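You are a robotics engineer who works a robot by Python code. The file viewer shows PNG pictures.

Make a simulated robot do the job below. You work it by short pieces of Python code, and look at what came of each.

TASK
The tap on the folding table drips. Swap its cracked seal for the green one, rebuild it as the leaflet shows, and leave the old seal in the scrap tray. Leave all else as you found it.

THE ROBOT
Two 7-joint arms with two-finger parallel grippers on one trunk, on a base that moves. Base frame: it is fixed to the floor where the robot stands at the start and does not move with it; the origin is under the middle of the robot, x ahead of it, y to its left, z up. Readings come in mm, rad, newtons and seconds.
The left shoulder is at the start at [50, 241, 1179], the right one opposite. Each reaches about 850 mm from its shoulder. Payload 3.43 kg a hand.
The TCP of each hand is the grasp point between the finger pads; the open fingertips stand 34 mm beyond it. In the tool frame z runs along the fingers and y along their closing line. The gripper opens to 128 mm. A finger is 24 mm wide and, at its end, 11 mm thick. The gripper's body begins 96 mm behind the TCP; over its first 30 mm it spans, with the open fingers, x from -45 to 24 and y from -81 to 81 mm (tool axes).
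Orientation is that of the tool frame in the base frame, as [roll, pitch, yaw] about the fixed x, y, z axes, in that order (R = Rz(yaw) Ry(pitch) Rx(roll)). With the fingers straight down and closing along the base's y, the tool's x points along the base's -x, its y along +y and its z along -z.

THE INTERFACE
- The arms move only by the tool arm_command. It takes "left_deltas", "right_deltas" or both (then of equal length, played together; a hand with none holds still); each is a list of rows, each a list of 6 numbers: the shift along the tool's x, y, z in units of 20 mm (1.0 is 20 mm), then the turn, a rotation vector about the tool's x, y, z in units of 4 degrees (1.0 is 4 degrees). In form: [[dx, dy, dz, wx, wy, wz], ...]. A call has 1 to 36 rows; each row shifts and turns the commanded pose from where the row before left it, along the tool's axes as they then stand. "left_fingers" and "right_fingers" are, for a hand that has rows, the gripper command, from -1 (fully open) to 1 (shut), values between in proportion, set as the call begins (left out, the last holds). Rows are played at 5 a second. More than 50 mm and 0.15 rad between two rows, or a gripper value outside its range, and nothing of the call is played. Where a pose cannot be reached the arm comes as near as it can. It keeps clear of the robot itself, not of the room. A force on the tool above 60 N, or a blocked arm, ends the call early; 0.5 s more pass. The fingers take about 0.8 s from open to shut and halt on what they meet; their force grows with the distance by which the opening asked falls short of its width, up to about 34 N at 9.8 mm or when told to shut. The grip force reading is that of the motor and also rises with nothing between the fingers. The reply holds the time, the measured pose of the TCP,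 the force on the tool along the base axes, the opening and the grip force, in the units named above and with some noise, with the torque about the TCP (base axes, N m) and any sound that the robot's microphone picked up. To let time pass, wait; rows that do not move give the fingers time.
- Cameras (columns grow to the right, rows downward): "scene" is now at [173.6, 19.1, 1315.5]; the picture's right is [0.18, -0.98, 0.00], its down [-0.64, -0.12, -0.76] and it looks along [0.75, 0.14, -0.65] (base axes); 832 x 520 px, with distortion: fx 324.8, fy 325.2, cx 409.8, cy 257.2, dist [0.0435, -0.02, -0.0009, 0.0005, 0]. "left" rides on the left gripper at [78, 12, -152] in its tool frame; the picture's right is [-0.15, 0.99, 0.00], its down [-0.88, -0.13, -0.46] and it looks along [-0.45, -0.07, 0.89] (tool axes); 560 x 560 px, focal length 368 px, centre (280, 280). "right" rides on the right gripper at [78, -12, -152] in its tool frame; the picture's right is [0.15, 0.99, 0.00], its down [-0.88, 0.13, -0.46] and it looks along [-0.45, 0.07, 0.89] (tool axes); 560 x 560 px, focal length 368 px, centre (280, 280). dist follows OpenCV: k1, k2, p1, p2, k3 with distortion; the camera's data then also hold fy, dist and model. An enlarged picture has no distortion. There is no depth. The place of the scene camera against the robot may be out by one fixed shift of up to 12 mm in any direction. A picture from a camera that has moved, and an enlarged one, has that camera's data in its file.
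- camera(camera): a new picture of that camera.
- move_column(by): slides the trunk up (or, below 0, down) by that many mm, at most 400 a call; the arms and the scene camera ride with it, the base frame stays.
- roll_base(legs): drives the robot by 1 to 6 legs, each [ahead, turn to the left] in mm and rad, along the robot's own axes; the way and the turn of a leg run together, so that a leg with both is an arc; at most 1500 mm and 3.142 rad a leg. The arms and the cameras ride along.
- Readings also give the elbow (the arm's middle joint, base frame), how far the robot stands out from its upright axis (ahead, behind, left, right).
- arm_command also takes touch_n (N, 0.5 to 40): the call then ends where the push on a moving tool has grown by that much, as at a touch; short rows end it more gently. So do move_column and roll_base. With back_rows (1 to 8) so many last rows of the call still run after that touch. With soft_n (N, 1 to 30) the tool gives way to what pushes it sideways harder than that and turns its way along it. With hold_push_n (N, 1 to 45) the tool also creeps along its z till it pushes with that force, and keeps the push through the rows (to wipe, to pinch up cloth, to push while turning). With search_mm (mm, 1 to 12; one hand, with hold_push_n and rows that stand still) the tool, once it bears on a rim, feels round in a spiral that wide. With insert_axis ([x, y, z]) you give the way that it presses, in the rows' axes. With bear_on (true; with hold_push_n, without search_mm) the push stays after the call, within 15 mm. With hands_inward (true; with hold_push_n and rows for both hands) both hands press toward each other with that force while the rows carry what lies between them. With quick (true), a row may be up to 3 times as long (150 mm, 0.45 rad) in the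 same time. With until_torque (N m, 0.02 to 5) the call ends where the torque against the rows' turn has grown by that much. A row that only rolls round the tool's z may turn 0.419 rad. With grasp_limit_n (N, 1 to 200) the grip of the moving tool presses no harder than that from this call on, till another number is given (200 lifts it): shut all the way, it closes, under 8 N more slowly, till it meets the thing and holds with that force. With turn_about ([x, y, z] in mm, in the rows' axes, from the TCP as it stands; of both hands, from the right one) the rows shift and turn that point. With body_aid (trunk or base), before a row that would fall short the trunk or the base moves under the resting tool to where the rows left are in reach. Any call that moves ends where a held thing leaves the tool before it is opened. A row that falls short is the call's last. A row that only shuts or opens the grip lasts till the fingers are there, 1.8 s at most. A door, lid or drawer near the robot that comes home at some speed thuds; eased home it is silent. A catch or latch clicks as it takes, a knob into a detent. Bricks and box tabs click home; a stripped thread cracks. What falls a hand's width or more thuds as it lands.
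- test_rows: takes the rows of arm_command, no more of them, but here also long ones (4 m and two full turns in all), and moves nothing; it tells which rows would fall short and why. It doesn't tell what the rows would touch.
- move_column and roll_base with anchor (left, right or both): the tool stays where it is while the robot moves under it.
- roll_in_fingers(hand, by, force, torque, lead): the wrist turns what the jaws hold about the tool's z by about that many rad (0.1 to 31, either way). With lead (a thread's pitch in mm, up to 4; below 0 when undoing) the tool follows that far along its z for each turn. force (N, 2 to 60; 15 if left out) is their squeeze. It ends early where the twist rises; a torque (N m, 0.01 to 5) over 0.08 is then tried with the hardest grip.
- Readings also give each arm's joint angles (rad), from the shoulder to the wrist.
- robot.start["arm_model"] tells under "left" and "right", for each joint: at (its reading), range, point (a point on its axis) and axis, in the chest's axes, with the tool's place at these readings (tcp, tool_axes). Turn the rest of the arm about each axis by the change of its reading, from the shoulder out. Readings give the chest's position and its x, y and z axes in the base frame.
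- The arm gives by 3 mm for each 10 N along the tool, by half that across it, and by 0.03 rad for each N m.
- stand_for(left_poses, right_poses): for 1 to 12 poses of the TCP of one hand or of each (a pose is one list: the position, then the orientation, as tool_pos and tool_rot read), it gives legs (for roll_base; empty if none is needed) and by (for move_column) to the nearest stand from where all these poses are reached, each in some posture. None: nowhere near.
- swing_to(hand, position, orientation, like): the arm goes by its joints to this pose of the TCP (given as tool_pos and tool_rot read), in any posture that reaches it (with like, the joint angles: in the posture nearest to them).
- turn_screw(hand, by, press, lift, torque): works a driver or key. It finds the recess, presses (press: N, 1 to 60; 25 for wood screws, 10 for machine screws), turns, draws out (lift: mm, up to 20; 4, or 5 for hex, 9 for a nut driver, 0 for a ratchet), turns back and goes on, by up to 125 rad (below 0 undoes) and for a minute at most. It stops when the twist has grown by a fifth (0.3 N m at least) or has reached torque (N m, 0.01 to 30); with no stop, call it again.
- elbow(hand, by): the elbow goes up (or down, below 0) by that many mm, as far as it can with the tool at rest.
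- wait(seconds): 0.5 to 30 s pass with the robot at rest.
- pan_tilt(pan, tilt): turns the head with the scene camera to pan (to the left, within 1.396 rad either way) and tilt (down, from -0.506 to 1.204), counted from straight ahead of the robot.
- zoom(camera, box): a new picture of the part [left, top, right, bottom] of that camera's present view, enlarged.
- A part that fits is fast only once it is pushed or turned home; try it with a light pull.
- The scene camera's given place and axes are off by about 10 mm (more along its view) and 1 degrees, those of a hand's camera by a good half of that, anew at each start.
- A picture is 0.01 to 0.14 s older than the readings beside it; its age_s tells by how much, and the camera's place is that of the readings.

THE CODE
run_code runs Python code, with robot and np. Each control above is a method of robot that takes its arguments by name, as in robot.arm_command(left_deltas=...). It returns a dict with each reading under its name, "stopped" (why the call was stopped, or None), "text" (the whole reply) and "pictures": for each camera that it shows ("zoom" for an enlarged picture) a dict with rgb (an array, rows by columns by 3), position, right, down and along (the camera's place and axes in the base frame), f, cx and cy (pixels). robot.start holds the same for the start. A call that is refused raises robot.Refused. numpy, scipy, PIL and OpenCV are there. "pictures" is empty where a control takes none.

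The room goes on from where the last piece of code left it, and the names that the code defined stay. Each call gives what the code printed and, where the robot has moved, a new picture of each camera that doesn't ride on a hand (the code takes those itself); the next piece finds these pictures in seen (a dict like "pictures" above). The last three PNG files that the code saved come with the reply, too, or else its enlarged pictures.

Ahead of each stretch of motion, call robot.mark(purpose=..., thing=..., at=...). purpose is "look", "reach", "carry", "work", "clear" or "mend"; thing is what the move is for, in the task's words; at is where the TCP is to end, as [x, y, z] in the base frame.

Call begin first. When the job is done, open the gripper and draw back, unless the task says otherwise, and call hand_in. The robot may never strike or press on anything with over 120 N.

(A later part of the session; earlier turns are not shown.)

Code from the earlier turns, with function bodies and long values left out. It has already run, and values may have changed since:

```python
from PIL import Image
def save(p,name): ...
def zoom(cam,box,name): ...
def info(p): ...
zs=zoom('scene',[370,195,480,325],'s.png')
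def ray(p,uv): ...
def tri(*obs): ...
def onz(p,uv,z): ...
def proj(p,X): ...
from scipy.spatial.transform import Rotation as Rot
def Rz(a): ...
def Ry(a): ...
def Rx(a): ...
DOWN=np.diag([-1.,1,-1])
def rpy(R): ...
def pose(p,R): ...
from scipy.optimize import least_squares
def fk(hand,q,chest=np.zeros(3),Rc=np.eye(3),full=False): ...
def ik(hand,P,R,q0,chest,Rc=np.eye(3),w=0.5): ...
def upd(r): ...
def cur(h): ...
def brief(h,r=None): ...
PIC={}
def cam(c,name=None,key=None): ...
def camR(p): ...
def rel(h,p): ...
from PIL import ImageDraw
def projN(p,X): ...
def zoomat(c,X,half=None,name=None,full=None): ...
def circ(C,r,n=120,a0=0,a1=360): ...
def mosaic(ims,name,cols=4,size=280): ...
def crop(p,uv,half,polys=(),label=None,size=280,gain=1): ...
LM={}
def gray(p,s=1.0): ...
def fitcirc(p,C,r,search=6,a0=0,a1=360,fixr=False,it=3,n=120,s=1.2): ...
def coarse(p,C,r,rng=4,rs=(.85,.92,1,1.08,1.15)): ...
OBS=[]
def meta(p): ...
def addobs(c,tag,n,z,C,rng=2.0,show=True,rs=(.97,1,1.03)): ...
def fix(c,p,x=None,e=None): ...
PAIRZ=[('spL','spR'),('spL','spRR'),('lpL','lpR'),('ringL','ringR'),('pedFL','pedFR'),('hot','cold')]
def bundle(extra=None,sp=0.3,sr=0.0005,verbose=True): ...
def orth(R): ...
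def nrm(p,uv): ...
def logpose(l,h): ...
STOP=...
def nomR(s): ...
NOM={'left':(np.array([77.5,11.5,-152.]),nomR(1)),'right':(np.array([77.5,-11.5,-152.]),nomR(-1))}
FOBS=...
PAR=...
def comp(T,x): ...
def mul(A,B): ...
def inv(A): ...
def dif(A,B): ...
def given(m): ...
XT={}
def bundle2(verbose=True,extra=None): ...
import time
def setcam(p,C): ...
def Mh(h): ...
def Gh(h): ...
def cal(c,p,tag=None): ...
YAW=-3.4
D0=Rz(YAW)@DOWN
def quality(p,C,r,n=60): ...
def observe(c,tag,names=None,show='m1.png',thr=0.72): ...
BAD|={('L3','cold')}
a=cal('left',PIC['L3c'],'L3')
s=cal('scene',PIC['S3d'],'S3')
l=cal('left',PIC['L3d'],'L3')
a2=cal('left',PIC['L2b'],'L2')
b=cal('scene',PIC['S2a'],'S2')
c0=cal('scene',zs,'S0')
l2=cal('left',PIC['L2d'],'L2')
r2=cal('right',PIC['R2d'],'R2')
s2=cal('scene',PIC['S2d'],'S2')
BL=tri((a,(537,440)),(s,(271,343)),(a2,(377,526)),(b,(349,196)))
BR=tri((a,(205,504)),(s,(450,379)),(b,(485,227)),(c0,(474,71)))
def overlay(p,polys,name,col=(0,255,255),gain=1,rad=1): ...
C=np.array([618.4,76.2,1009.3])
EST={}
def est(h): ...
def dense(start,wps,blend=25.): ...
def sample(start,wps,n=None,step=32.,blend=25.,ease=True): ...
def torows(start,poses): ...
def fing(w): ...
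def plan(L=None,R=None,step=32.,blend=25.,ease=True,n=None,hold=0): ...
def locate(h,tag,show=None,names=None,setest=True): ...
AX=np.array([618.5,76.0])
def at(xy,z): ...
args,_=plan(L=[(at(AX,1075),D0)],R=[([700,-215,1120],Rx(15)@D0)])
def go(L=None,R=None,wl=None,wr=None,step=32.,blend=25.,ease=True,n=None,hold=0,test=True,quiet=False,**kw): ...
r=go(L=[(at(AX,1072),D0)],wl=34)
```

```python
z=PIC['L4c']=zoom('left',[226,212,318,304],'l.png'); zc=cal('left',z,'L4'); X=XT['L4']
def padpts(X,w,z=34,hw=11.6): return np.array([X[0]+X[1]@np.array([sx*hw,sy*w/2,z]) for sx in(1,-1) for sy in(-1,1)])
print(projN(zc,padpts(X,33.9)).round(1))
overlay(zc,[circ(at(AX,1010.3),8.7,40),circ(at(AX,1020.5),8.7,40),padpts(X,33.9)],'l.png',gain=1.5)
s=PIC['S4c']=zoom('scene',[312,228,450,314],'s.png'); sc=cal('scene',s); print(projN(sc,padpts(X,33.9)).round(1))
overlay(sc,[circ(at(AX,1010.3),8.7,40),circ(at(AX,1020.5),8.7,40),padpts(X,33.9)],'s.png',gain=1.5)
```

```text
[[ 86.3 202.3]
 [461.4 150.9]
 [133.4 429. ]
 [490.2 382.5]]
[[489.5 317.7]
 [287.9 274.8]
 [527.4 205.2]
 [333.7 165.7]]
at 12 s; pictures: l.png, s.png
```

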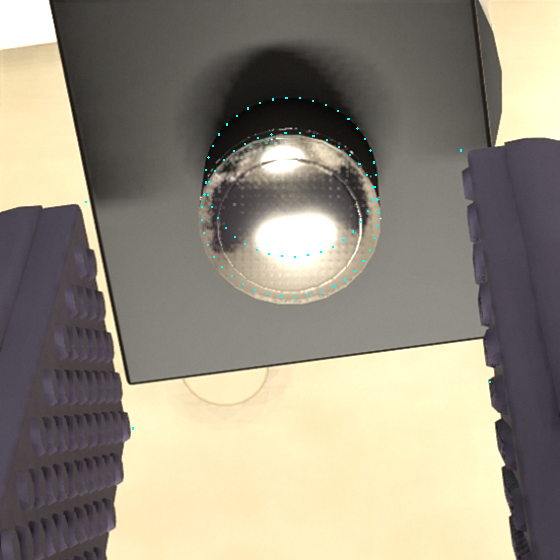

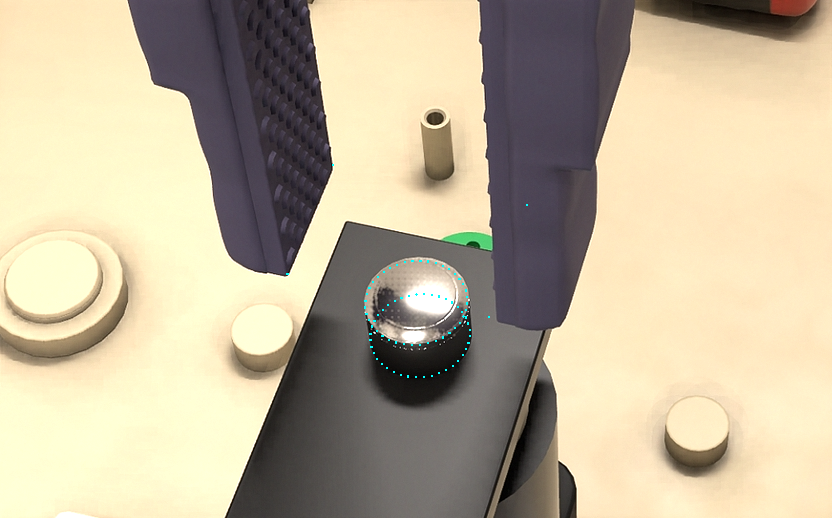

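```python
FOBS+=[('left',PIC['L4c'],(81,204),1,-1,33.9),('left',PIC['L4c'],(469,149),1,1,33.9)]
def grip(h,w,lim=None,rows=4):
    kw={h+'_deltas':[[0.]*6]*rows,h+'_fingers':fing(w)}
    if lim: kw['grasp_limit_n']=lim
    r=upd(robot.arm_command(**kw)); brief(h); return r
go(L=[(at(AX,1045.8),D0)],step=12)
grip('left',0,rows=1)
locate('left','L5')
robot.mark(purpose='work',thing='cap on the tap lever',at=[618.5,76,1060])
r=go(L=[(at(AX,1052),D0)],n=5,ease=False,touch_n=22)
print(r['text'])
zoom('scene',[312,228,450,314],'s.png')
```

```text
left P [ 617.8   76.9 1045.8] rpy [-3.138e+00  3.000e-03  3.085e+00] F [0.1, -0.7, 2.4] T [0.01, -0.03, 0.02] w 33.9 g 0.1 stop None t 13.1
left P [ 617.6   76.3 1047.1] rpy [-3.137  0.008  3.083] F [0.6, -0.5, 3.0] T [-0.03, -0.05, -0.01] w 17.2 g 33.4 stop None t 14.0
L5 seen: ['spL', 'lpL', 'lpR', 'spRR', 'ringL', 'pedFL', 'ringR', 'pedFR', 'hot', 'cold', 'tube']
L5 TCP [ 617.49   76.48 1046.82] sd [0.08 0.09 0.04] rms 0.27 | vs aim [-1.01  0.48  1.02] [-5.6 -4.4  1.2] | vs reading [-0.11  0.18 -0.28]
left P [ 618.9   74.2 1051.9] rpy [-3.142e+00  3.000e-03  3.083e+00] F [0.4, 0.1, -0.1] T [0.02, -0.03, 0.01] w 17.2 g 33.7 stop None t 15.5
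heard pop
clock: 15.5
left_tool_pos: [618.9, 74.2, 1051.9]
left_tool_rot: [-3.142, 0.003, 3.083]
left_contact_force: [0.4, 0.1, -0.1]
left_ft_torque: [0.02, -0.03, 0.01]
left_gripper_width: 17.2
left_gripper_force: 33.7
left_joint angles: [1.815, 0.583, -1.45, 2.115, 1.878, -1.677, 1.564]
left_elbow: [615.2, 372.8, 1250.4]
right_tool_pos: [694.9, -150.1, 1114.5]
right_tool_rot: [-3.141, 0.0, 3.081]
right_contact_force: [-0.4, 0.6, 0.0]
right_ft_torque: [0.0, 0.01, -0.03]
right_gripper_width: 127.9
right_gripper_force: 0.1
right_joint angles: [1.74, 0.525, -1.236, 1.726, -1.346, 1.957, -1.871]
right_elbow: [581.3, -399.2, 1232.5]
left joints allow a turn about the tool's z of: [4.538, -2.269]
trunk travel left (down, up): [-352.0, 49.0]
robot x, y, heading: [280.4, -3.3, -0.061]
stands out: [468.0, 280.0, 455.0, 447.0]
chest position: [281.4, -2.3, 1182.4]
chest axes: [[0.9982, -0.0603, 0.0], [0.0603, 0.9982, 0.0], [0.0, 0.0, 1.0]]
head pan, tilt: [0.25, 0.901]
heard: pop
at 16 s; pictures: scene, s.png
```

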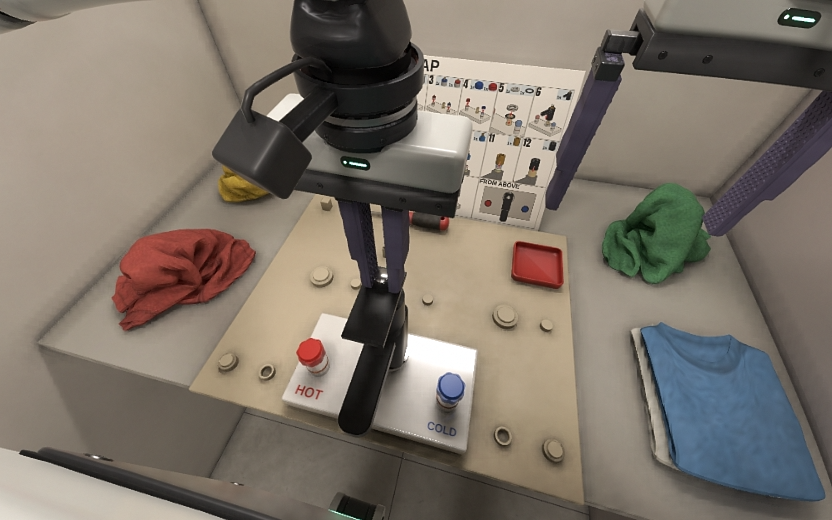

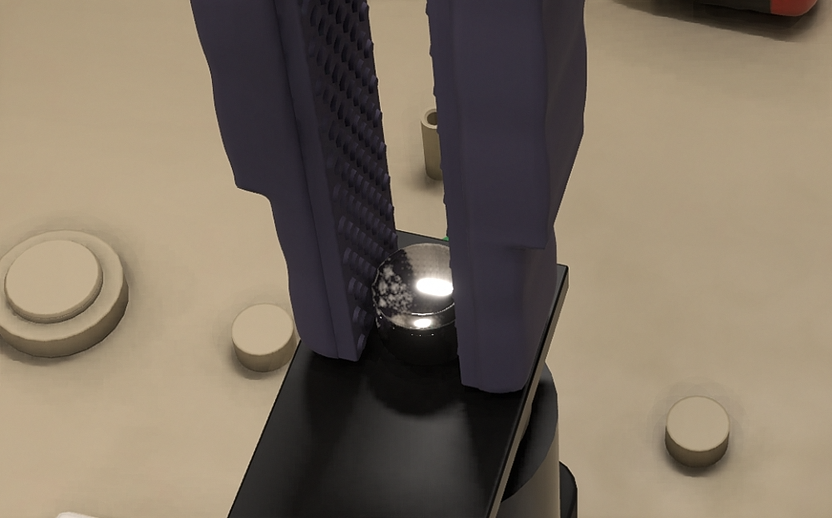

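```python
locate('left','L6',setest=False)
z=PIC['L6c']=zoom('left',[226,212,318,304],'l.png'); zc=cal('left',z,'L6'); X=XT['L6']
C=X[0]+X[1]@np.array([-1.0,0,36.5])
overlay(zc,[circ(C,8.7,40),circ(C+[0,0,10.2],8.7,40),padpts(X,17.2)],'l.png',gain=1.5)
s=zoom('scene',[312,228,450,314],'s.png'); sc=cal('scene',s)
overlay(sc,[circ(C,8.7,40),circ(C+[0,0,10.2],8.7,40),padpts(X,17.2),[BL[0],BR[0]]],'s.png',gain=2.2)
L4c=cal('left',PIC['L4'],'L4'); L3c=cal('left',PIC['L3'],'L3')
print('base plate',tri((L4c,(394,196)),(L3c,(319,164))),tri((L4c,(170,226)),(L3c,(113,202))))
```

```text
L6 seen: ['spL', 'lpL', 'lpR', 'spRR', 'ringL', 'pedFL', 'ringR', 'pedFR', 'hot', 'cold', 'tube']
L6 TCP [ 618.73   74.51 1050.87] sd [0.08 0.08 0.04] rms 0.23 | vs aim [ 0.23 -1.49 -1.13] [-0.6  0.4  0.6] | vs reading [-0.17  0.31 -1.03]
base plate (array([665.2, 200.6, 821.1]), [0.9, 0.9]) (array([648. , -54.2, 818.6]), [0.0, 0.0])
at 16 s; pictures: l.png, s.png
```

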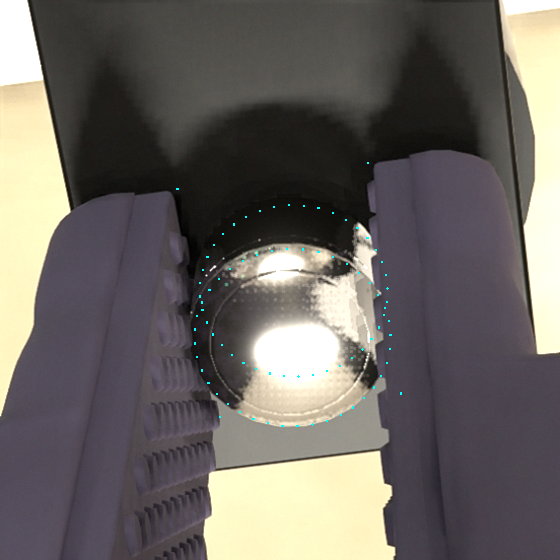

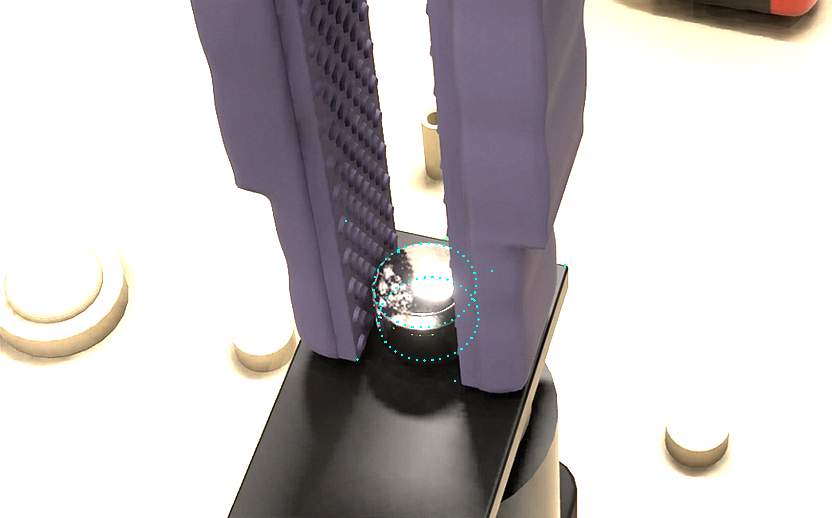

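```python
TIP=36.3; BOARD=789.6
SPOT={'cap':np.array([700.,290.])}
EST['left']=XT['L6']
robot.mark(purpose='carry',thing='cap',at=[700,290,826])
go(L=[(at(AX,1078),D0),(at([680,240],1050),D0),(at(SPOT['cap'],900),D0),(at(SPOT['cap'],836),D0)],blend=[14,70,40],step=36)
locate('left','L7',setest=False)
PIC['S7c']=zoom('scene',[335,250,435,312],'s.png')
```

```text
left P [700.9 290.4 835.9] rpy [ 3.139e+00 -2.000e-03  3.082e+00] F [-0.4, 0.0, -0.3] T [0.0, 0.0, 0.0] w 17.2 g 33.9 stop None t 19.0
L7 seen: ['spL', 'green']
L7 TCP [700.52 289.82 837.09] sd [0.28 0.22 0.47] rms 0.22 | vs aim [ 0.52 -0.18  1.09] [ 1.2  1.2 -1.1] | vs reading [-0.38 -0.58  1.19]
at 19 s; pictures: scene, s.png
```

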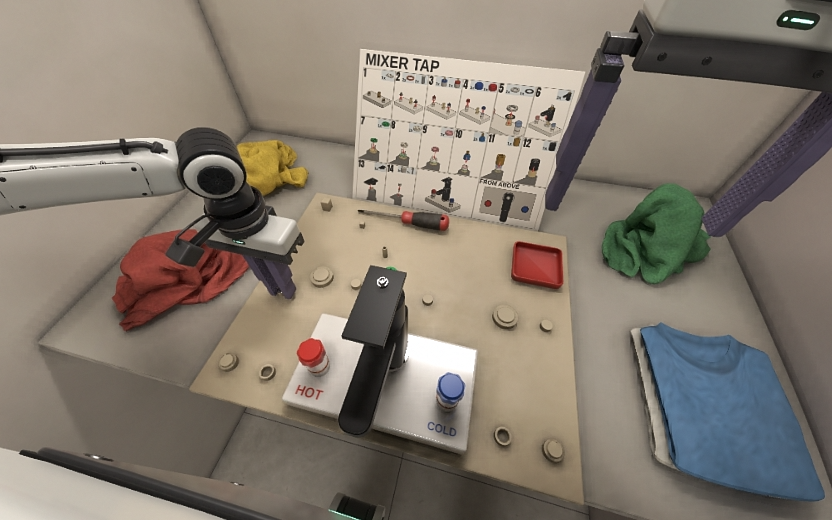

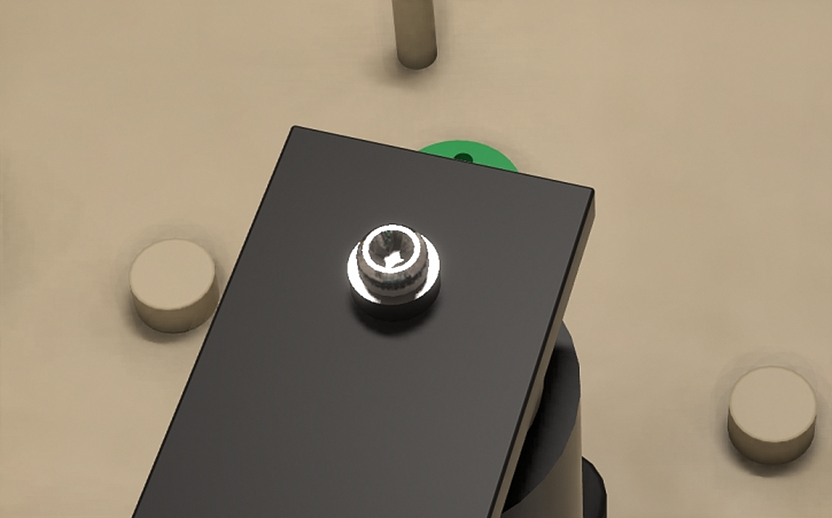

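```python
r=go(L=[(at(SPOT['cap'],822),D0)],n=7,ease=False,touch_n=2.5); print(r['stopped'])
locate('left','L8',setest=False)
save(PIC['L8'],'l.png')
```

```text
left P [701.2 291.1 826.3] rpy [ 3.137e+00 -2.000e-03  3.082e+00] F [0.0, 0.7, 0.9] T [-0.01, 0.01, -0.02] w 17.2 g 34.2 stop stopped in row 7 (left hand): the force on the tool changed by as much as was asked; the commanded pose now lies on the row's line, as far along as the tool got t 20.8
stopped in row 7 (left hand): the force on the tool changed by as much as was asked; the commanded pose now lies on the row's line, as far along as the tool got
L8 seen: ['spL', 'green']
L8 TCP [700.24 290.67 826.37] sd [0.24 0.19 0.36] rms 0.13 | vs aim [-0.96 -0.43  0.07] [-1.9 -1.3 -0.2] | vs reading [-0.96 -0.43  0.07]
at 21 s; pictures: scene, l.png
```

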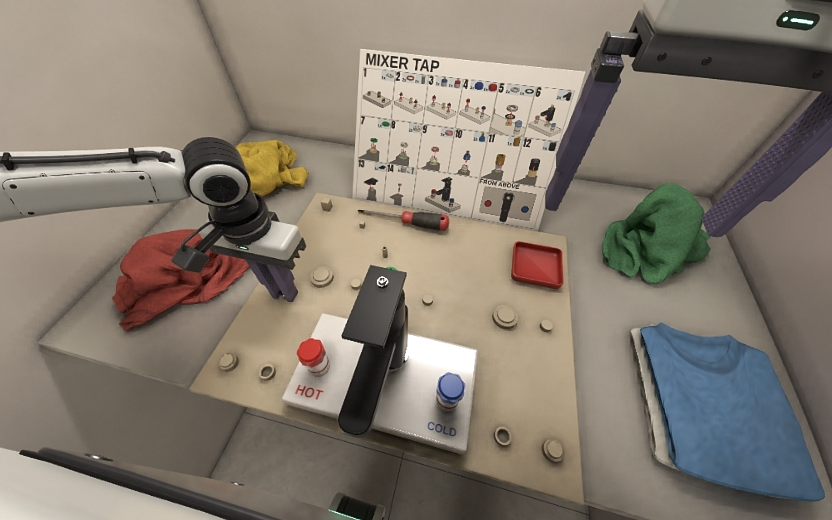

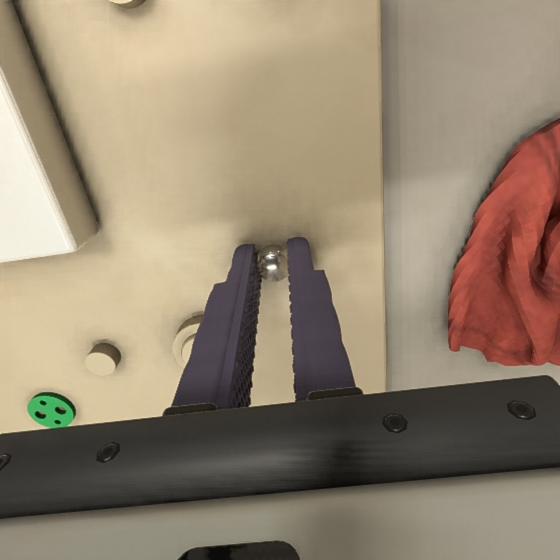

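```python
GR={'cap':XT['L8']}
EST['left']=(XT['L8'][0],D0)
robot.mark(purpose='clear',thing='cap',at=[700,290,870])
grip('left',42,rows=1)
def frame_xz(x,zhint):
    x=np.array(x,float); x/=np.linalg.norm(x); z=np.array(zhint,float); z=z-x*(x@z); z/=np.linalg.norm(z); return np.c_[x,np.cross(z,x),z]
Rpick=frame_xz([0.07,1,-0.06],[0.03,0,-1])
robot.mark(purpose='reach',thing='screwdriver',at=[922,101,829])
go(L=[(at(SPOT['cap'],890),D0),([921,104,880],Rpick)],blend=35,step=36)
locate('left','L9',setest=False,show='m1.png'); save(PIC['L9'],'l.png')
```

```text
left P [700.5 292.2 826.4] rpy [3.137 0.    3.082] F [-0.2, 0.3, 0.7] T [0.01, 0.02, -0.01] w 42.4 g 0.0 stop None t 21.6
left P [921.6 102.9 880.5] rpy [3.113 0.052 1.498] F [0.3, 0.0, 0.7] T [0.02, 0.01, -0.01] w 42.4 g 0.1 stop None t 25.7
L9 seen: ['spR', 'green', 'tube']
L9 TCP [920.5  104.17 881.01] sd [0.08 0.15 0.34] rms 0.19 | vs aim [-0.5   0.17  1.01] [ 5.   2.  -4.1] | vs reading [-1.1   1.27  0.51]
at 26 s; pictures: scene, m1.png, l.png
```

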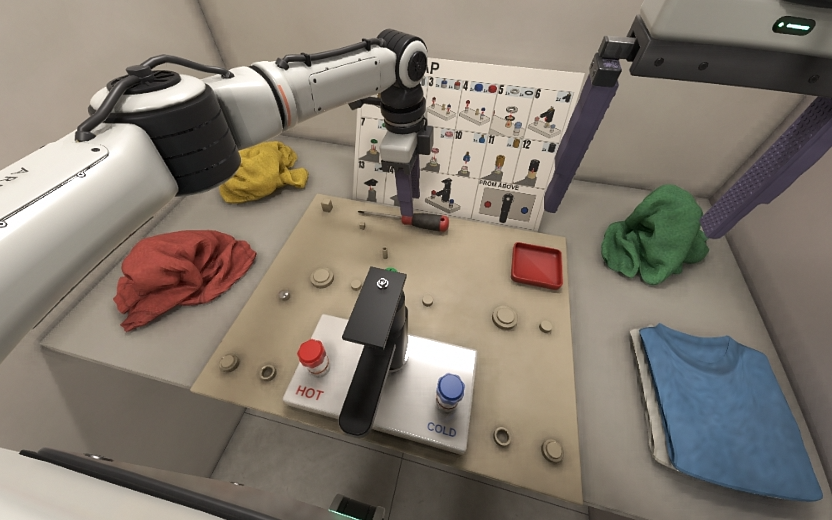

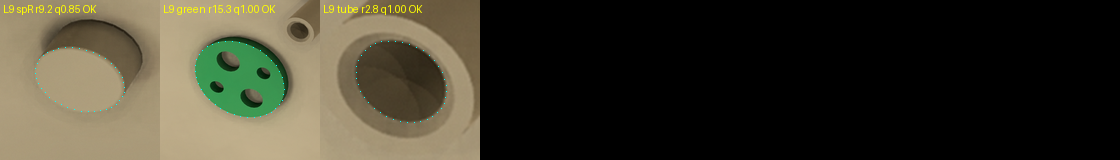

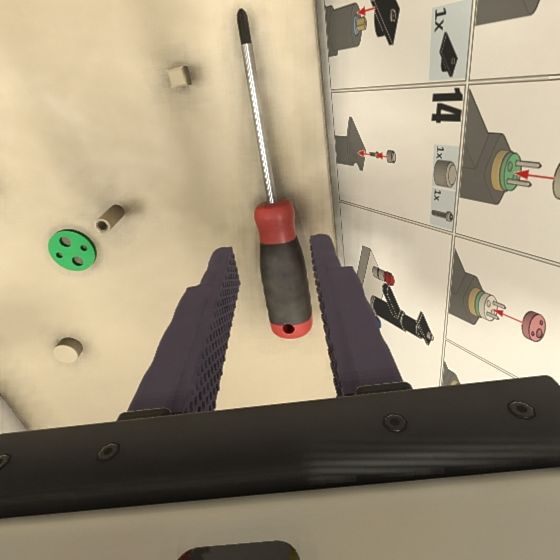

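```python
l9=cal('left',PIC['L9'],'L9')
a2=cal('left',PIC['L2b'],'L2'); s=cal('scene',PIC['S3d'],'S3'); l=cal('left',PIC['L3d'],'L3')
print('tip',tri((l9,(241,9)),(l,(507,187)),(s,(210,75)),(l2,(537,238)),(c0,(267,80))))
print('black',tri((l9,(246,43)),(l,(470,193)),(s,(242,78)),(l2,(498,242)),(c0,(288,81))))
print('hole',tri((l9,(289,329)),(l,(54,289)),(s,(630,113)),(l2,(66,325)),(r2,(152,310)),(s2,(589,226))))
print('shaft start',tri((l9,(272.5,203)),(l,(265,234)),(l2,(286,275))))
print('red/black neck',tri((l9,(279,243)),(l,(208,243)),(s,(480,112))))
print('peg',tri((l9,(176,78)),(l,(439,125)),(s,(234,134))))
PIC['L9d']=zoom('left',[200,190,360,350],'l.png')
zoom('left',[440,90,560,210],'z1.png'); PIC['L9g']=zoom('left',[30,200,130,300],'z2.png')
```

```text
tip (array([932.4, 222.4, 794.8]), [0.4, 0.5, 0.4, 0.5, 0.4])
black (array([931. , 206.9, 796.4]), [0.1, 0.2, 0.5, 0.3, 0.2])
hole (array([917.2,  33.3, 821. ]), [0.1, 0.1, 0.2, 0.1, 0.2, 0.1])
shaft start (array([925.4, 120.4, 802.5]), [0.3, 0.2, 0.2])
red/black neck (array([922.5,  96.2, 805.7]), [2.9, 1.1, 1.8])
peg (array([890.6, 199.2, 803.2]), [0.1, 0.4, 0.5])
at 26 s; pictures: l.png, z1.png, z2.png
```

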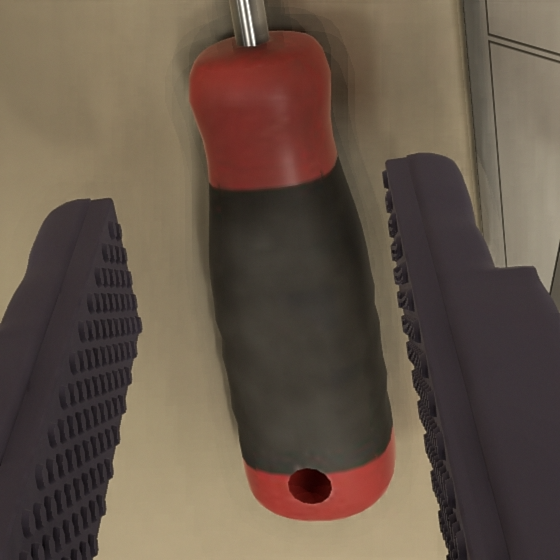

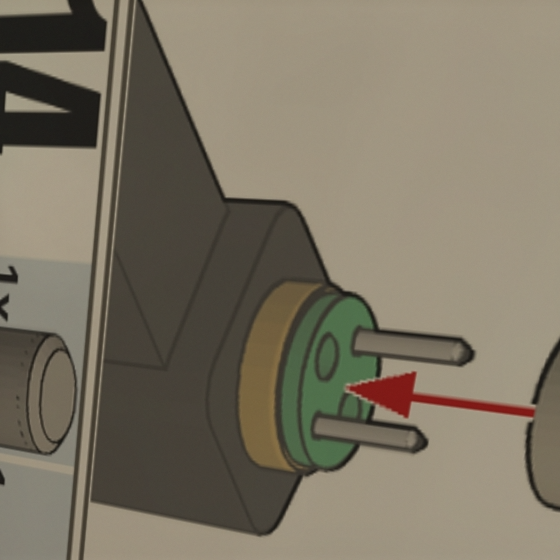

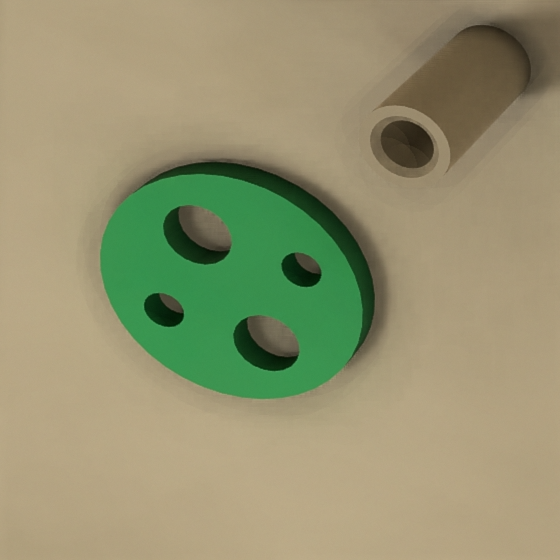

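```python
DT=np.array([932.4,222.4,794.8]); DD=DT-np.array([925.4,120.4,802.5]); DD/=np.linalg.norm(DD)
Rpick=frame_xz(DD,[0.02,0,-1]); Gp=DT-DD*121.5; Ppick=Gp-24.5*Rpick[:,2]; print(Gp,Ppick)
X=XT['L9']; E_=EST['left']; EST['left']=((X[0]+E_[0])/2,orth(X[1]+E_[1]))
r=go(L=[(Ppick+[0,0,22],Rpick),(Ppick,Rpick)],step=14,blend=10)
grip('left',0,rows=1)
locate('left','L10',setest=False); save(PIC['L10'],'l.png')
```

```text
[924.10482311 101.52742251 803.92469458] [923.74173652 103.39625779 828.3506157 ]
left P [924.5 103.9 827.7] rpy [3.127 0.078 1.5  ] F [1.4, -0.1, -0.5] T [-0.02, -0.01, 0.0] w 42.4 g 0.1 stop None t 27.3
left P [924.5 104.1 827.4] rpy [3.127 0.078 1.5  ] F [-0.6, 0.2, 0.5] T [-0.01, 0.0, 0.01] w 27.1 g 34.3 stop None t 28.3
L10 seen: ['tube']
L10 TCP [923.66 104.39 827.37] sd [0.2  0.32 0.44] rms 0.03 | vs aim [-0.08  1.   -0.98] [-0.3  6.9 -2.9] | vs reading [-0.84  0.29 -0.03]
at 28 s; pictures: scene, l.png
```

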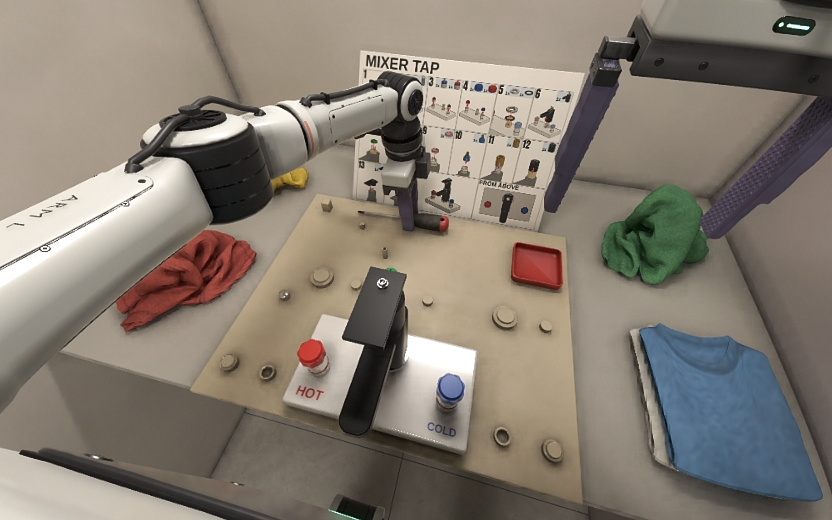

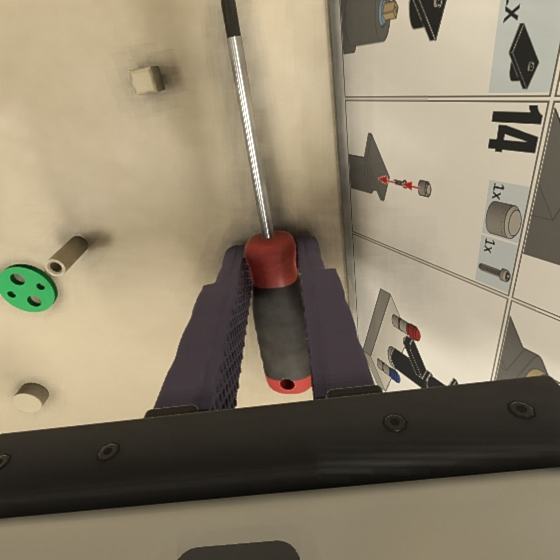

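```python
GR['driver']=XT['L10']
RhL=Rz(YAW)@Rx(-45)@Rz(-90)@DOWN; RhR=Rz(YAW)@Rx(45)@DOWN; A_=RhR[:,2]
Gho=np.array([765,20,1030.]); PhL=Gho-24.5*RhL[:,2]
robot.mark(purpose='carry',thing='screwdriver',at=[float(x) for x in PhL.round()])
EST['left']=(Ppick+[0,.5,-.5],Rpick)
args,_=plan(L=[(Ppick+[-5,0,70],Rpick),(PhL,RhL)],R=[(Gho-138*A_,RhR)],blend=35); print(robot.test_rows(**args)['text'],len(args['left_deltas']))
r=go(L=[(Ppick+[-5,0,70],Rpick),(PhL,RhL)],R=[(Gho-138*A_,RhR)],blend=35,wr=56)
locate('left','L11',setest=False); locate('right','R11',setest=False); save(PIC['L11'],'l.png'); save(PIC['R11'],'r.png')
```

```text
every row is in reach 13
left P [ 764.8   35.  1046.8] rpy [-3.136  0.786  1.515] F [-0.4, -0.7, -0.7] T [-0.01, 0.03, 0.04] w 27.1 g 33.4 stop None t 31.4
right P [ 760.1  -77.1 1126.9] rpy [2.354e+00 3.000e-03 3.079e+00] F [-0.5, -0.6, -0.7] T [0.03, 0.01, 0.02] w 55.7 g 0.0 stop None t 31.4
L11 seen: ['ringR', 'pedFR']
L11 TCP [ 765.34   36.51 1045.3 ] sd [0.39 0.43 0.42] rms 0.27 | vs aim [-0.69 -0.79 -2.02] [ 3.1  3.4 -4.4] | vs reading [ 0.54  1.51 -1.5 ]
R11 seen: ['spL', 'lpL', 'spR', 'lpR', 'green', 'tube']
R11 TCP [ 759.41  -79.73 1126.23] sd [0.29 0.35 0.14] rms 0.19 | vs aim [ 0.19 -2.32 -1.35] [-0.3 -1.1 -4. ] | vs reading [-0.69 -2.63 -0.67]
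at 31 s; pictures: scene, l.png, r.png
```

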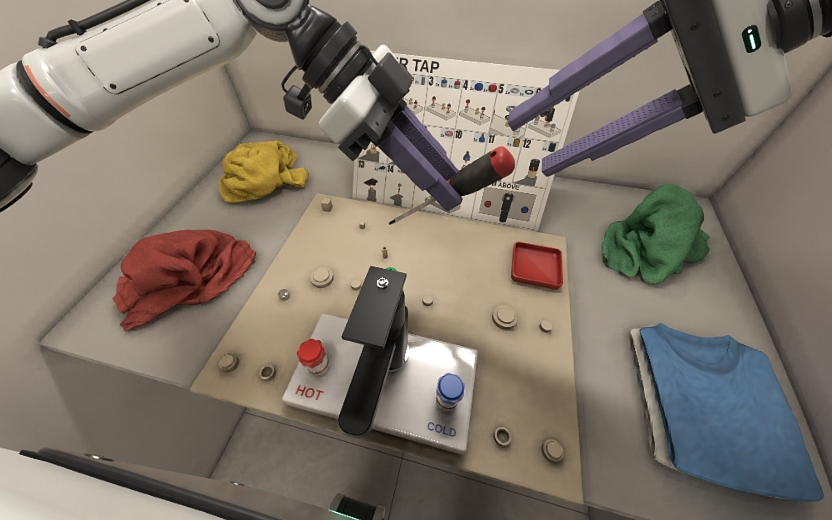

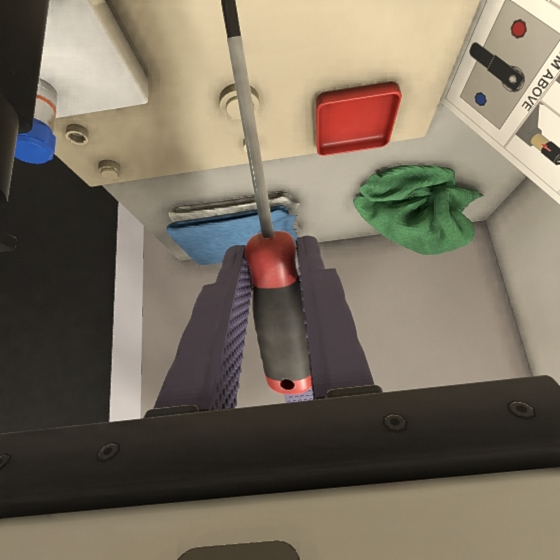

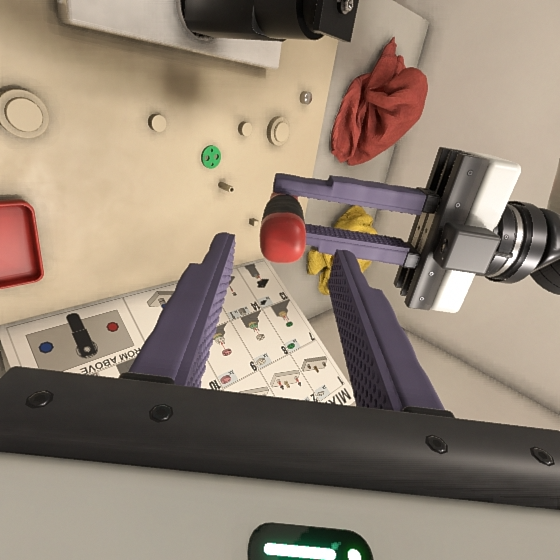

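```python
import inspect
observe('scene','S11',show=None)
def bundle2(verbose=True,extra=None,skip=()):
    obs=[o for o in OBS if (o[1],o[2]) not in BAD and o[1] not in skip]
    cnt={}
    for o in obs: cnt[o[2]]=cnt.get(o[2],0)+1
    obs=[o for o in obs if cnt[o[2]]>1]
    names=sorted({o[2] for o in obs}); tags=sorted({o[1] for o in obs})
    tc={o[1]:o[0] for o in obs}; tg={o[1]:given(o[3]) for o in obs}
    var={k:v for k,v in PAR.items() if not k.startswith('t_')}; var.update({'l_'+n:LM[n] for n in names}); var.update({'t_'+t:PAR.get('t_'+t,np.zeros(6)) for t in tags})
    keys=list(var); off=np.cumsum([0]+[len(var[k]) for k in keys]); x0=np.concatenate([var[k] for k in keys])
    ti=np.array([tags.index(o[1]) for o in obs]); ni=np.array([names.index(o[2]) for o in obs]); UV=np.array([nrm(o[3],o[4]) for o in obs]); W=np.array([o[3]['f']/.35 for o in obs])
    sce=np.array([tc[t]=='scene' for t in tags]); hid=[tc[t] for t in tags]
    B0=np.array([tg[t][0] if tc[t]=='scene' else STOP[t][0] for t in tags]); BR_=np.array([tg[t][1] if tc[t]=='scene' else STOP[t][1] for t in tags])
    G0=np.array([tg[t][0] for t in tags]); GR_=np.array([tg[t][1] for t in tags]); I=(np.zeros(3),np.eye(3))
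    def un(x): return {k:x[off[i]:off[i+1]] for i,k in enumerate(keys)}
    def f(x):
        v=un(x); r=[]
        M={h:comp(NOM[h],v['M'+h]) for h in NOM}; G={h:comp(NOM[h],v['G'+h]) for h in NOM}; M['scene']=comp(I,v['scene']); G['scene']=I
        T=x[-6*len(tags):].reshape(-1,6); XP=B0+np.einsum('nij,nj->ni',BR_,T[:,:3]); XR=BR_@Rot.from_rotvec(T[:,3:]).as_matrix()
        Ps=XP+np.einsum('nij,nj->ni',XR,np.array([M[h][0] for h in hid])); Rs=XR@np.array([M[h][1] for h in hid])
        gp=XP+np.einsum('nij,nj->ni',XR,np.array([G[h][0] for h in hid])); gr=XR@np.array([G[h][1] for h in hid])
        L=np.array([v['l_'+n] for n in names]); c=np.einsum('nij,ni->nj',Rs[ti],L[ni]-Ps[ti])
        e=((c[:,:2]/c[:,2:]-UV)*W[:,None]).ravel(); r.append(np.sign(e)*np.sqrt(2*2.25*(np.sqrt(1+e*e/2.25)-1)))
        fr=[]
        for h,p,uv,sx,sy,w in FOBS:
            c=M[h][1].T@(np.array([sx*v['pad'][0],sy*(w/2+v['pad'][1]),v['pad'][2]])-M[h][0]); fr.append((c[:2]/c[2]-nrm(p,uv))*p['f']/1.5)
        r.append(np.concatenate(fr))
        r.append((T/np.r_[[.6]*3,[.002]*3]).ravel()); r.append(((gp-G0)/.6)[~sce].ravel()); r.append((Rot.from_matrix(gr@GR_.transpose(0,2,1)).as_rotvec()/.002)[~sce].ravel())
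        for h in NOM: r.append(v['M'+h]/np.r_[[5]*3,[.008]*3]); r.append(v['G'+h]/np.r_[[2]*3,[.004]*3])
        r.append(v['scene']/np.r_[[8]*3,[.015]*3]); r.append((v['pad']-[11.5,.4,32])/[1,.4,1.5])
        r.append([(v['l_'+a][2]-v['l_'+b][2])/.1 for a,b in PAIRZ if a in names and b in names])
        if extra: r.append(extra(v))
        return np.concatenate(r)
    sc=np.concatenate([np.r_[[1]*3,[.003]*3] if len(var[k])==6 else np.ones(3) for k in keys])
    s=least_squares(f,x0,x_scale=sc,max_nfev=20); v=un(s.x)
    sd=un(np.sqrt(np.abs(np.diag(np.linalg.inv(s.jac.T@s.jac)))))
    for k in keys:
        if k.startswith('l_'): LM[k[2:]]=v[k].copy()
        else: PAR[k]=v[k].copy()
    for t in tags:
        if tc[t]!='scene': XT[t]=comp(STOP[t],v['t_'+t])
    res=s.fun[:2*len(obs)].reshape(-1,2)*.35
    if verbose:
        for k in keys:
            if len(v[k])==6:
                ex=''
                if k.startswith('t_'):
                    if verbose<2: continue
                    ex=np.sqrt((res[ti==tags.index(k[2:])]**2).mean()).round(2)
                print(k,v[k][:3].round(2),(v[k][3:]*1000).round(1),'sd',sd[k][:3].round(2),(sd[k][3:]*1000).round(1),ex)
            else: print(k,v[k].round(2),sd[k].round(2))
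        print('finger res px',(s.fun[2*len(obs):][:2*len(FOBS)]*1.5).round(1))
t0=time.time(); bundle2(2); print(time.time()-t0)
PIC['R11d']=zoom('right',[225,165,345,285],'r.png'); PIC['S11d']=zoom('scene',[380,120,550,235],'s.png')
```

```text
S11 seen: ['spL', 'lpL', 'spR', 'lpR', 'spRR', 'ringL', 'pedFL', 'ringR', 'pedFR', 'cold', 'tube']
Mleft [ 2.46 -3.56 -7.72] [ 0.   4.2 -1.9] sd [0.18 0.34 0.51] [1.  0.8 0.7] 
Mright [ -1.31  -2.64 -11.28] [ 5.  -1.5 -6.4] sd [0.27 0.39 0.52] [1.2 1.1 0.8] 
Gleft [-0.22  0.31 -0.19] [ 0.9  0.2 -0.1] sd [0.25 0.25 0.24] [0.8 0.8 0.8] 
Gright [ 0.6   0.09 -0.09] [1.2 0.5 1.1] sd [0.41 0.4  0.38] [1.3 1.3 1.2] 
scene [-2.78  1.18 -5.94] [-5.3  4.4  0.8] sd [0.45 0.6  0.59] [1.3 1.2 1.1] 
pad [11.79  0.71 32.58] [0.05 0.11 0.65]
l_cold [568.04 -15.98 887.87] [0.23 0.18 0.55]
l_green [781.28 114.92 796.38] [0.26 0.19 0.59]
l_hot [579.3  173.58 887.89] [0.23 0.18 0.56]
l_lpL [748.69 238.67 806.07] [0.28 0.21 0.59]
l_lpR [ 728.51 -100.69  806.08] [0.27 0.21 0.58]
l_pedFL [568.47 323.52 806.14] [0.3  0.25 0.57]
l_pedFR [ 539.52 -163.52  806.13] [0.3  0.24 0.57]
l_ringL [564.47 257.67 802.34] [0.29 0.22 0.57]
l_ringR [543.29 -97.66 802.31] [0.28 0.21 0.56]
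l_spL [744.61 170.75 801.95] [0.26 0.18 0.58]
l_spR [736.5   35.04 801.91] [0.25 0.18 0.58]
l_spRR [ 724.39 -168.56  801.97] [0.29 0.24 0.58]
l_tube [822.59 134.09 818.69] [0.26 0.2  0.59]
t_L0 [-0.06  0.6   0.01] [-0.2 -1.2 -0.1] sd [0.34 0.32 0.38] [1.  0.9 0.9] 0.15
t_L1 [ 0.24 -0.3  -0.48] [-0.9 -0.5  2. ] sd [0.35 0.33 0.38] [1.1 1.  1. ] 0.14
t_L10 [-0.46 -0.25  0.06] [0.6 1.6 0.2] sd [0.28 0.33 0.39] [1.4 1.4 1.4] 0.01
t_L11 [0.26 0.71 0.07] [1.9 0.9 1.8] sd [0.38 0.35 0.4 ] [1.  1.1 1.2] 0.2
t_L2 [-0.93  0.29  0.99] [-1.5 -2.  -1.4] sd [0.21 0.2  0.21] [0.7 0.7 0.6] 0.1
t_L3 [ 0.05 -0.64  0.03] [ 0.3  3.1 -0.5] sd [0.22 0.19 0.2 ] [0.7 0.7 0.6] 0.11
t_L4 [ 0.24 -0.5   0.22] [-1.9 -0.5 -0.9] sd [0.19 0.17 0.19] [0.7 0.7 0.6] 0.07
t_L5 [-0.16  0.25  0.32] [ 0.4  2.1 -0.7] sd [0.18 0.17 0.19] [0.7 0.7 0.6] 0.1
t_L6 [-0.05  0.39  1.06] [0.8 2.1 0. ] sd [0.18 0.17 0.19] [0.7 0.7 0.6] 0.09
t_L7 [-0.35 -0.25 -0.89] [-0.  -1.   0.1] sd [0.3  0.28 0.36] [1.2 1.3 0.9] 0.13
t_L8 [ 0.26 -0.05  0.15] [ 0.3 -1.1 -0.5] sd [0.3  0.29 0.36] [1.2 1.3 0.9] 0.06
t_L9 [ 0.46 -0.71 -0.42] [ 0.4 -3.2  0.9] sd [0.24 0.28 0.35] [1.2 1.2 0.8] 0.1
t_R0 [ 0.94  0.41 -0.4 ] [-0.9  0.2 -1.2] sd [0.33 0.33 0.39] [1.2 1.1 1. ] 0.13
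t_R11 [-0.08 -0.57 -0.42] [0.4 0.7 0.1] sd [0.32 0.39 0.32] [1.1 1.1 1.1] 0.09
t_R2 [-0.39 -0.11 -0.17] [ 1.7 -0.4 -2.1] sd [0.26 0.24 0.27] [1.  1.1 0.8] 0.15
t_R3 [-0.79  0.77 -0.28] [ 0.2 -0.2  0.2] sd [0.32 0.26 0.27] [1.1 1.2 0.8] 0.14
t_S0 [-0.28  0.43  0.05] [-0.1 -0.1 -0.3] sd [0.45 0.46 0.42] [1.1 1.1 1.1] 0.1
t_S11 [-0.04  0.   -0.13] [ 0.3 -0.   0.1] sd [0.37 0.37 0.33] [1.1 1.1 1. ] 0.18
t_S2 [ 0.06 -0.25 -0.05] [-0.   0.2 -0. ] sd [0.37 0.36 0.32] [1.1 1.1 1. ] 0.17
t_S3 [ 0.23 -0.18  0.1 ] [-0.2 -0.1  0.2] sd [0.37 0.37 0.33] [1.1 1.1 1. ] 0.17
finger res px [ 0.1  0.4 -0.2  0.5  1.  -1.5  1.2  1.1  1.   1.9 -0.4 -3.4 -0.6 -0.6
 -0.2  1.5 -0.1 -1.3 -1.7  0.8]
0.6062114238739014
at 31 s; pictures: r.png, s.png
```

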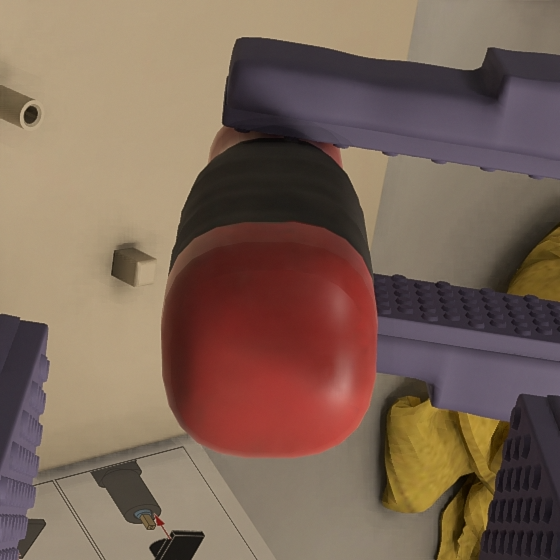

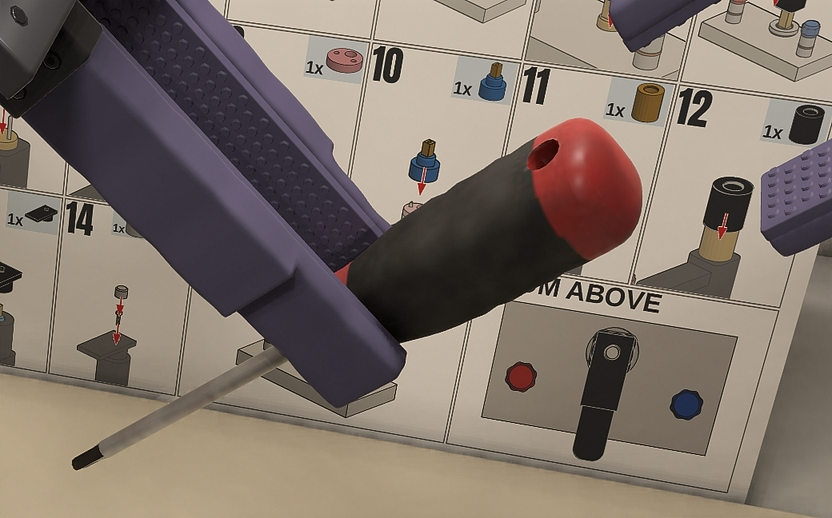

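```python
TIP=34.; BOARD=792.4
def C_(key,tag): return cal({'L':'left','R':'right','S':'scene'}[tag[0]],PIC[key] if isinstance(key,str) else key,tag)
l9=C_('L9','L9'); l=C_('L3d','L3'); s=C_('S3d','S3'); l2=C_('L2d','L2'); c0=C_(zs,'S0')
DT=tri((l9,(241,9)),(l,(507,187)),(s,(210,75)),(l2,(537,238)),(c0,(267,80)))[0]; DS=tri((l9,(272.5,203)),(l,(265,234)),(l2,(286,275)))[0]; DH=tri((l9,(289,329)),(l,(54,289)),(s,(630,113)))[0]
def tolocal(X,p): return X[1].T@(np.array(p,float)-X[0])
def toworld(X,p): return X[0]+X[1]@np.array(p,float)
print(DT,DS,DH)
for p in(DT,DS,DH): print('in left at pick',tolocal(XT['L10'],p).round(1))
l11=C_('L11','L11'); s11=C_('S11d','S11'); r11=C_('R11d','R11')
B_=tri((l11,(235.5,37)),(s11,(101,453))); H_=tri((l11,(288,384)),(s11,(543,153))); print(B_,H_,tolocal(XT['L11'],B_[0]).round(1),tolocal(XT['L11'],H_[0]).round(1))
t_=toworld(XT['L11'],tolocal(XT['L10'],DT)); s_=toworld(XT['L11'],tolocal(XT['L10'],DS)); d_=(t_-s_)/np.linalg.norm(t_-s_)
line=np.array([t_-d_*k for k in np.arange(0,206,5)])
overlay(s11,[line],'s.png'); overlay(r11,[line],'r.png'); overlay(l11,[line],'l.png')
print('in right',tolocal(XT['R11'],t_).round(1),tolocal(XT['R11'],t_-205*d_).round(1))
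```

```text
[933.  222.9 797.7] [926.  120.6 805.5] [917.7  33.4 824.2]
in left at pick [121.5   0.   20.5]
in left at pick [18.7  0.3 20.5]
in left at pick [-70.1  -1.6   8.5]
(array([768.7,  95.6, 956.8]), [1.0, 1.0]) (array([ 760.4,  -20.4, 1090.2]), [0.3, 0.3]) [106.3  -0.2  20.7] [-70.2  -1.8   8.5]
in right [  2.5   2.3 258.1] [ 1.   2.5 53.1]
at 31 s; pictures: s.png, r.png, l.png
```

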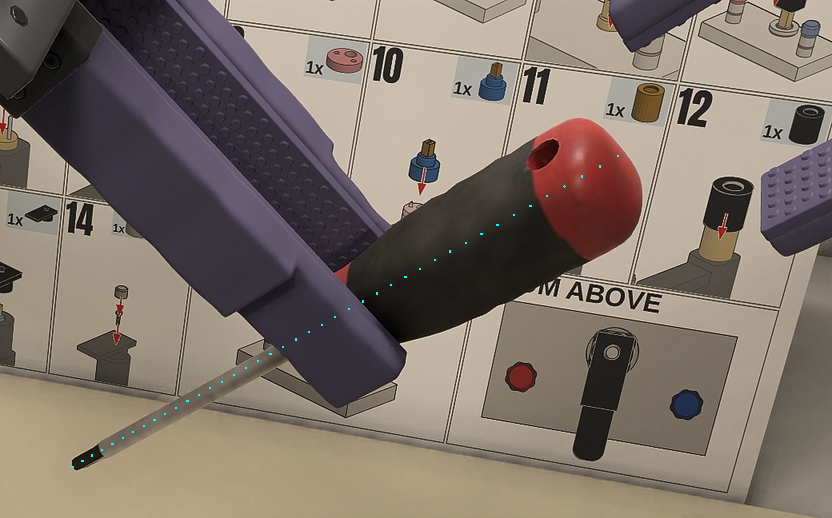

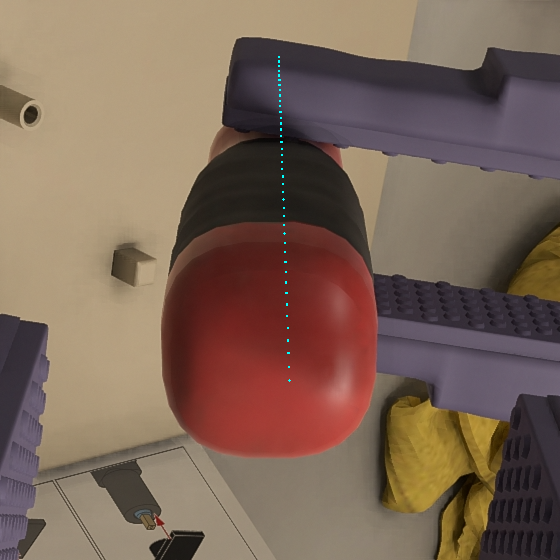

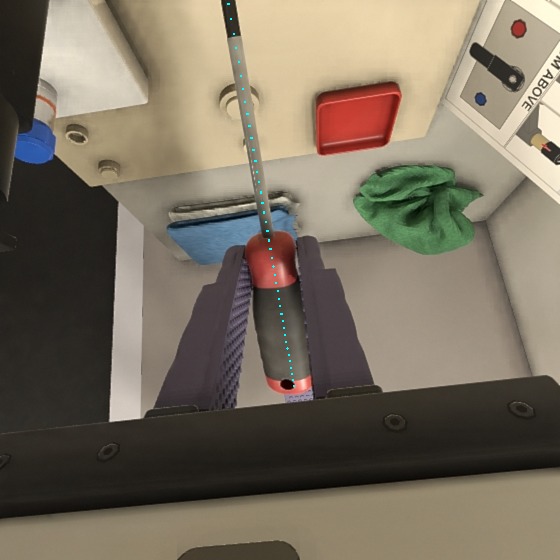

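```python
XR=XT['R11']; zt=XR[1]@np.array([0.7,2.2,191.5]); zt/=np.linalg.norm(zt)
def frame_zx(z,xhint):
    z=np.array(z,float); z/=np.linalg.norm(z); x=np.array(xhint,float); x=x-z*(x@z); x/=np.linalg.norm(x); return np.c_[x,np.cross(z,x),z]
RT=frame_zx(zt,XR[1][:,0]); PT=toworld(XR,[1.9,0.3,83]); EST['right']=XR
robot.mark(purpose='reach',thing='screwdriver',at=[float(x) for x in PT.round()])
r=go(R=[(PT,RT)],step=22)
locate('right','R12',setest=False); save(PIC['R12'],'r.png')
s=zoom('scene',[380,120,550,235],'s.png')
```

```text
right P [ 761.5  -18.9 1069.5] rpy [ 2.343e+00 -2.000e-03  3.087e+00] F [0.1, 0.3, 0.3] T [0.01, -0.01, 0.02] w 55.7 g 0.1 stop None t 33.1
R12 seen: ['spL', 'lpL', 'spR', 'green', 'tube']
R12 TCP [ 761.29  -18.32 1068.55] sd [0.23 0.26 0.21] rms 0.08 | vs aim [-0.77  0.48  0.13] [0.3 2.1 7.2] | vs reading [-0.21  0.58 -0.95]
at 33 s; pictures: scene, r.png, s.png
```

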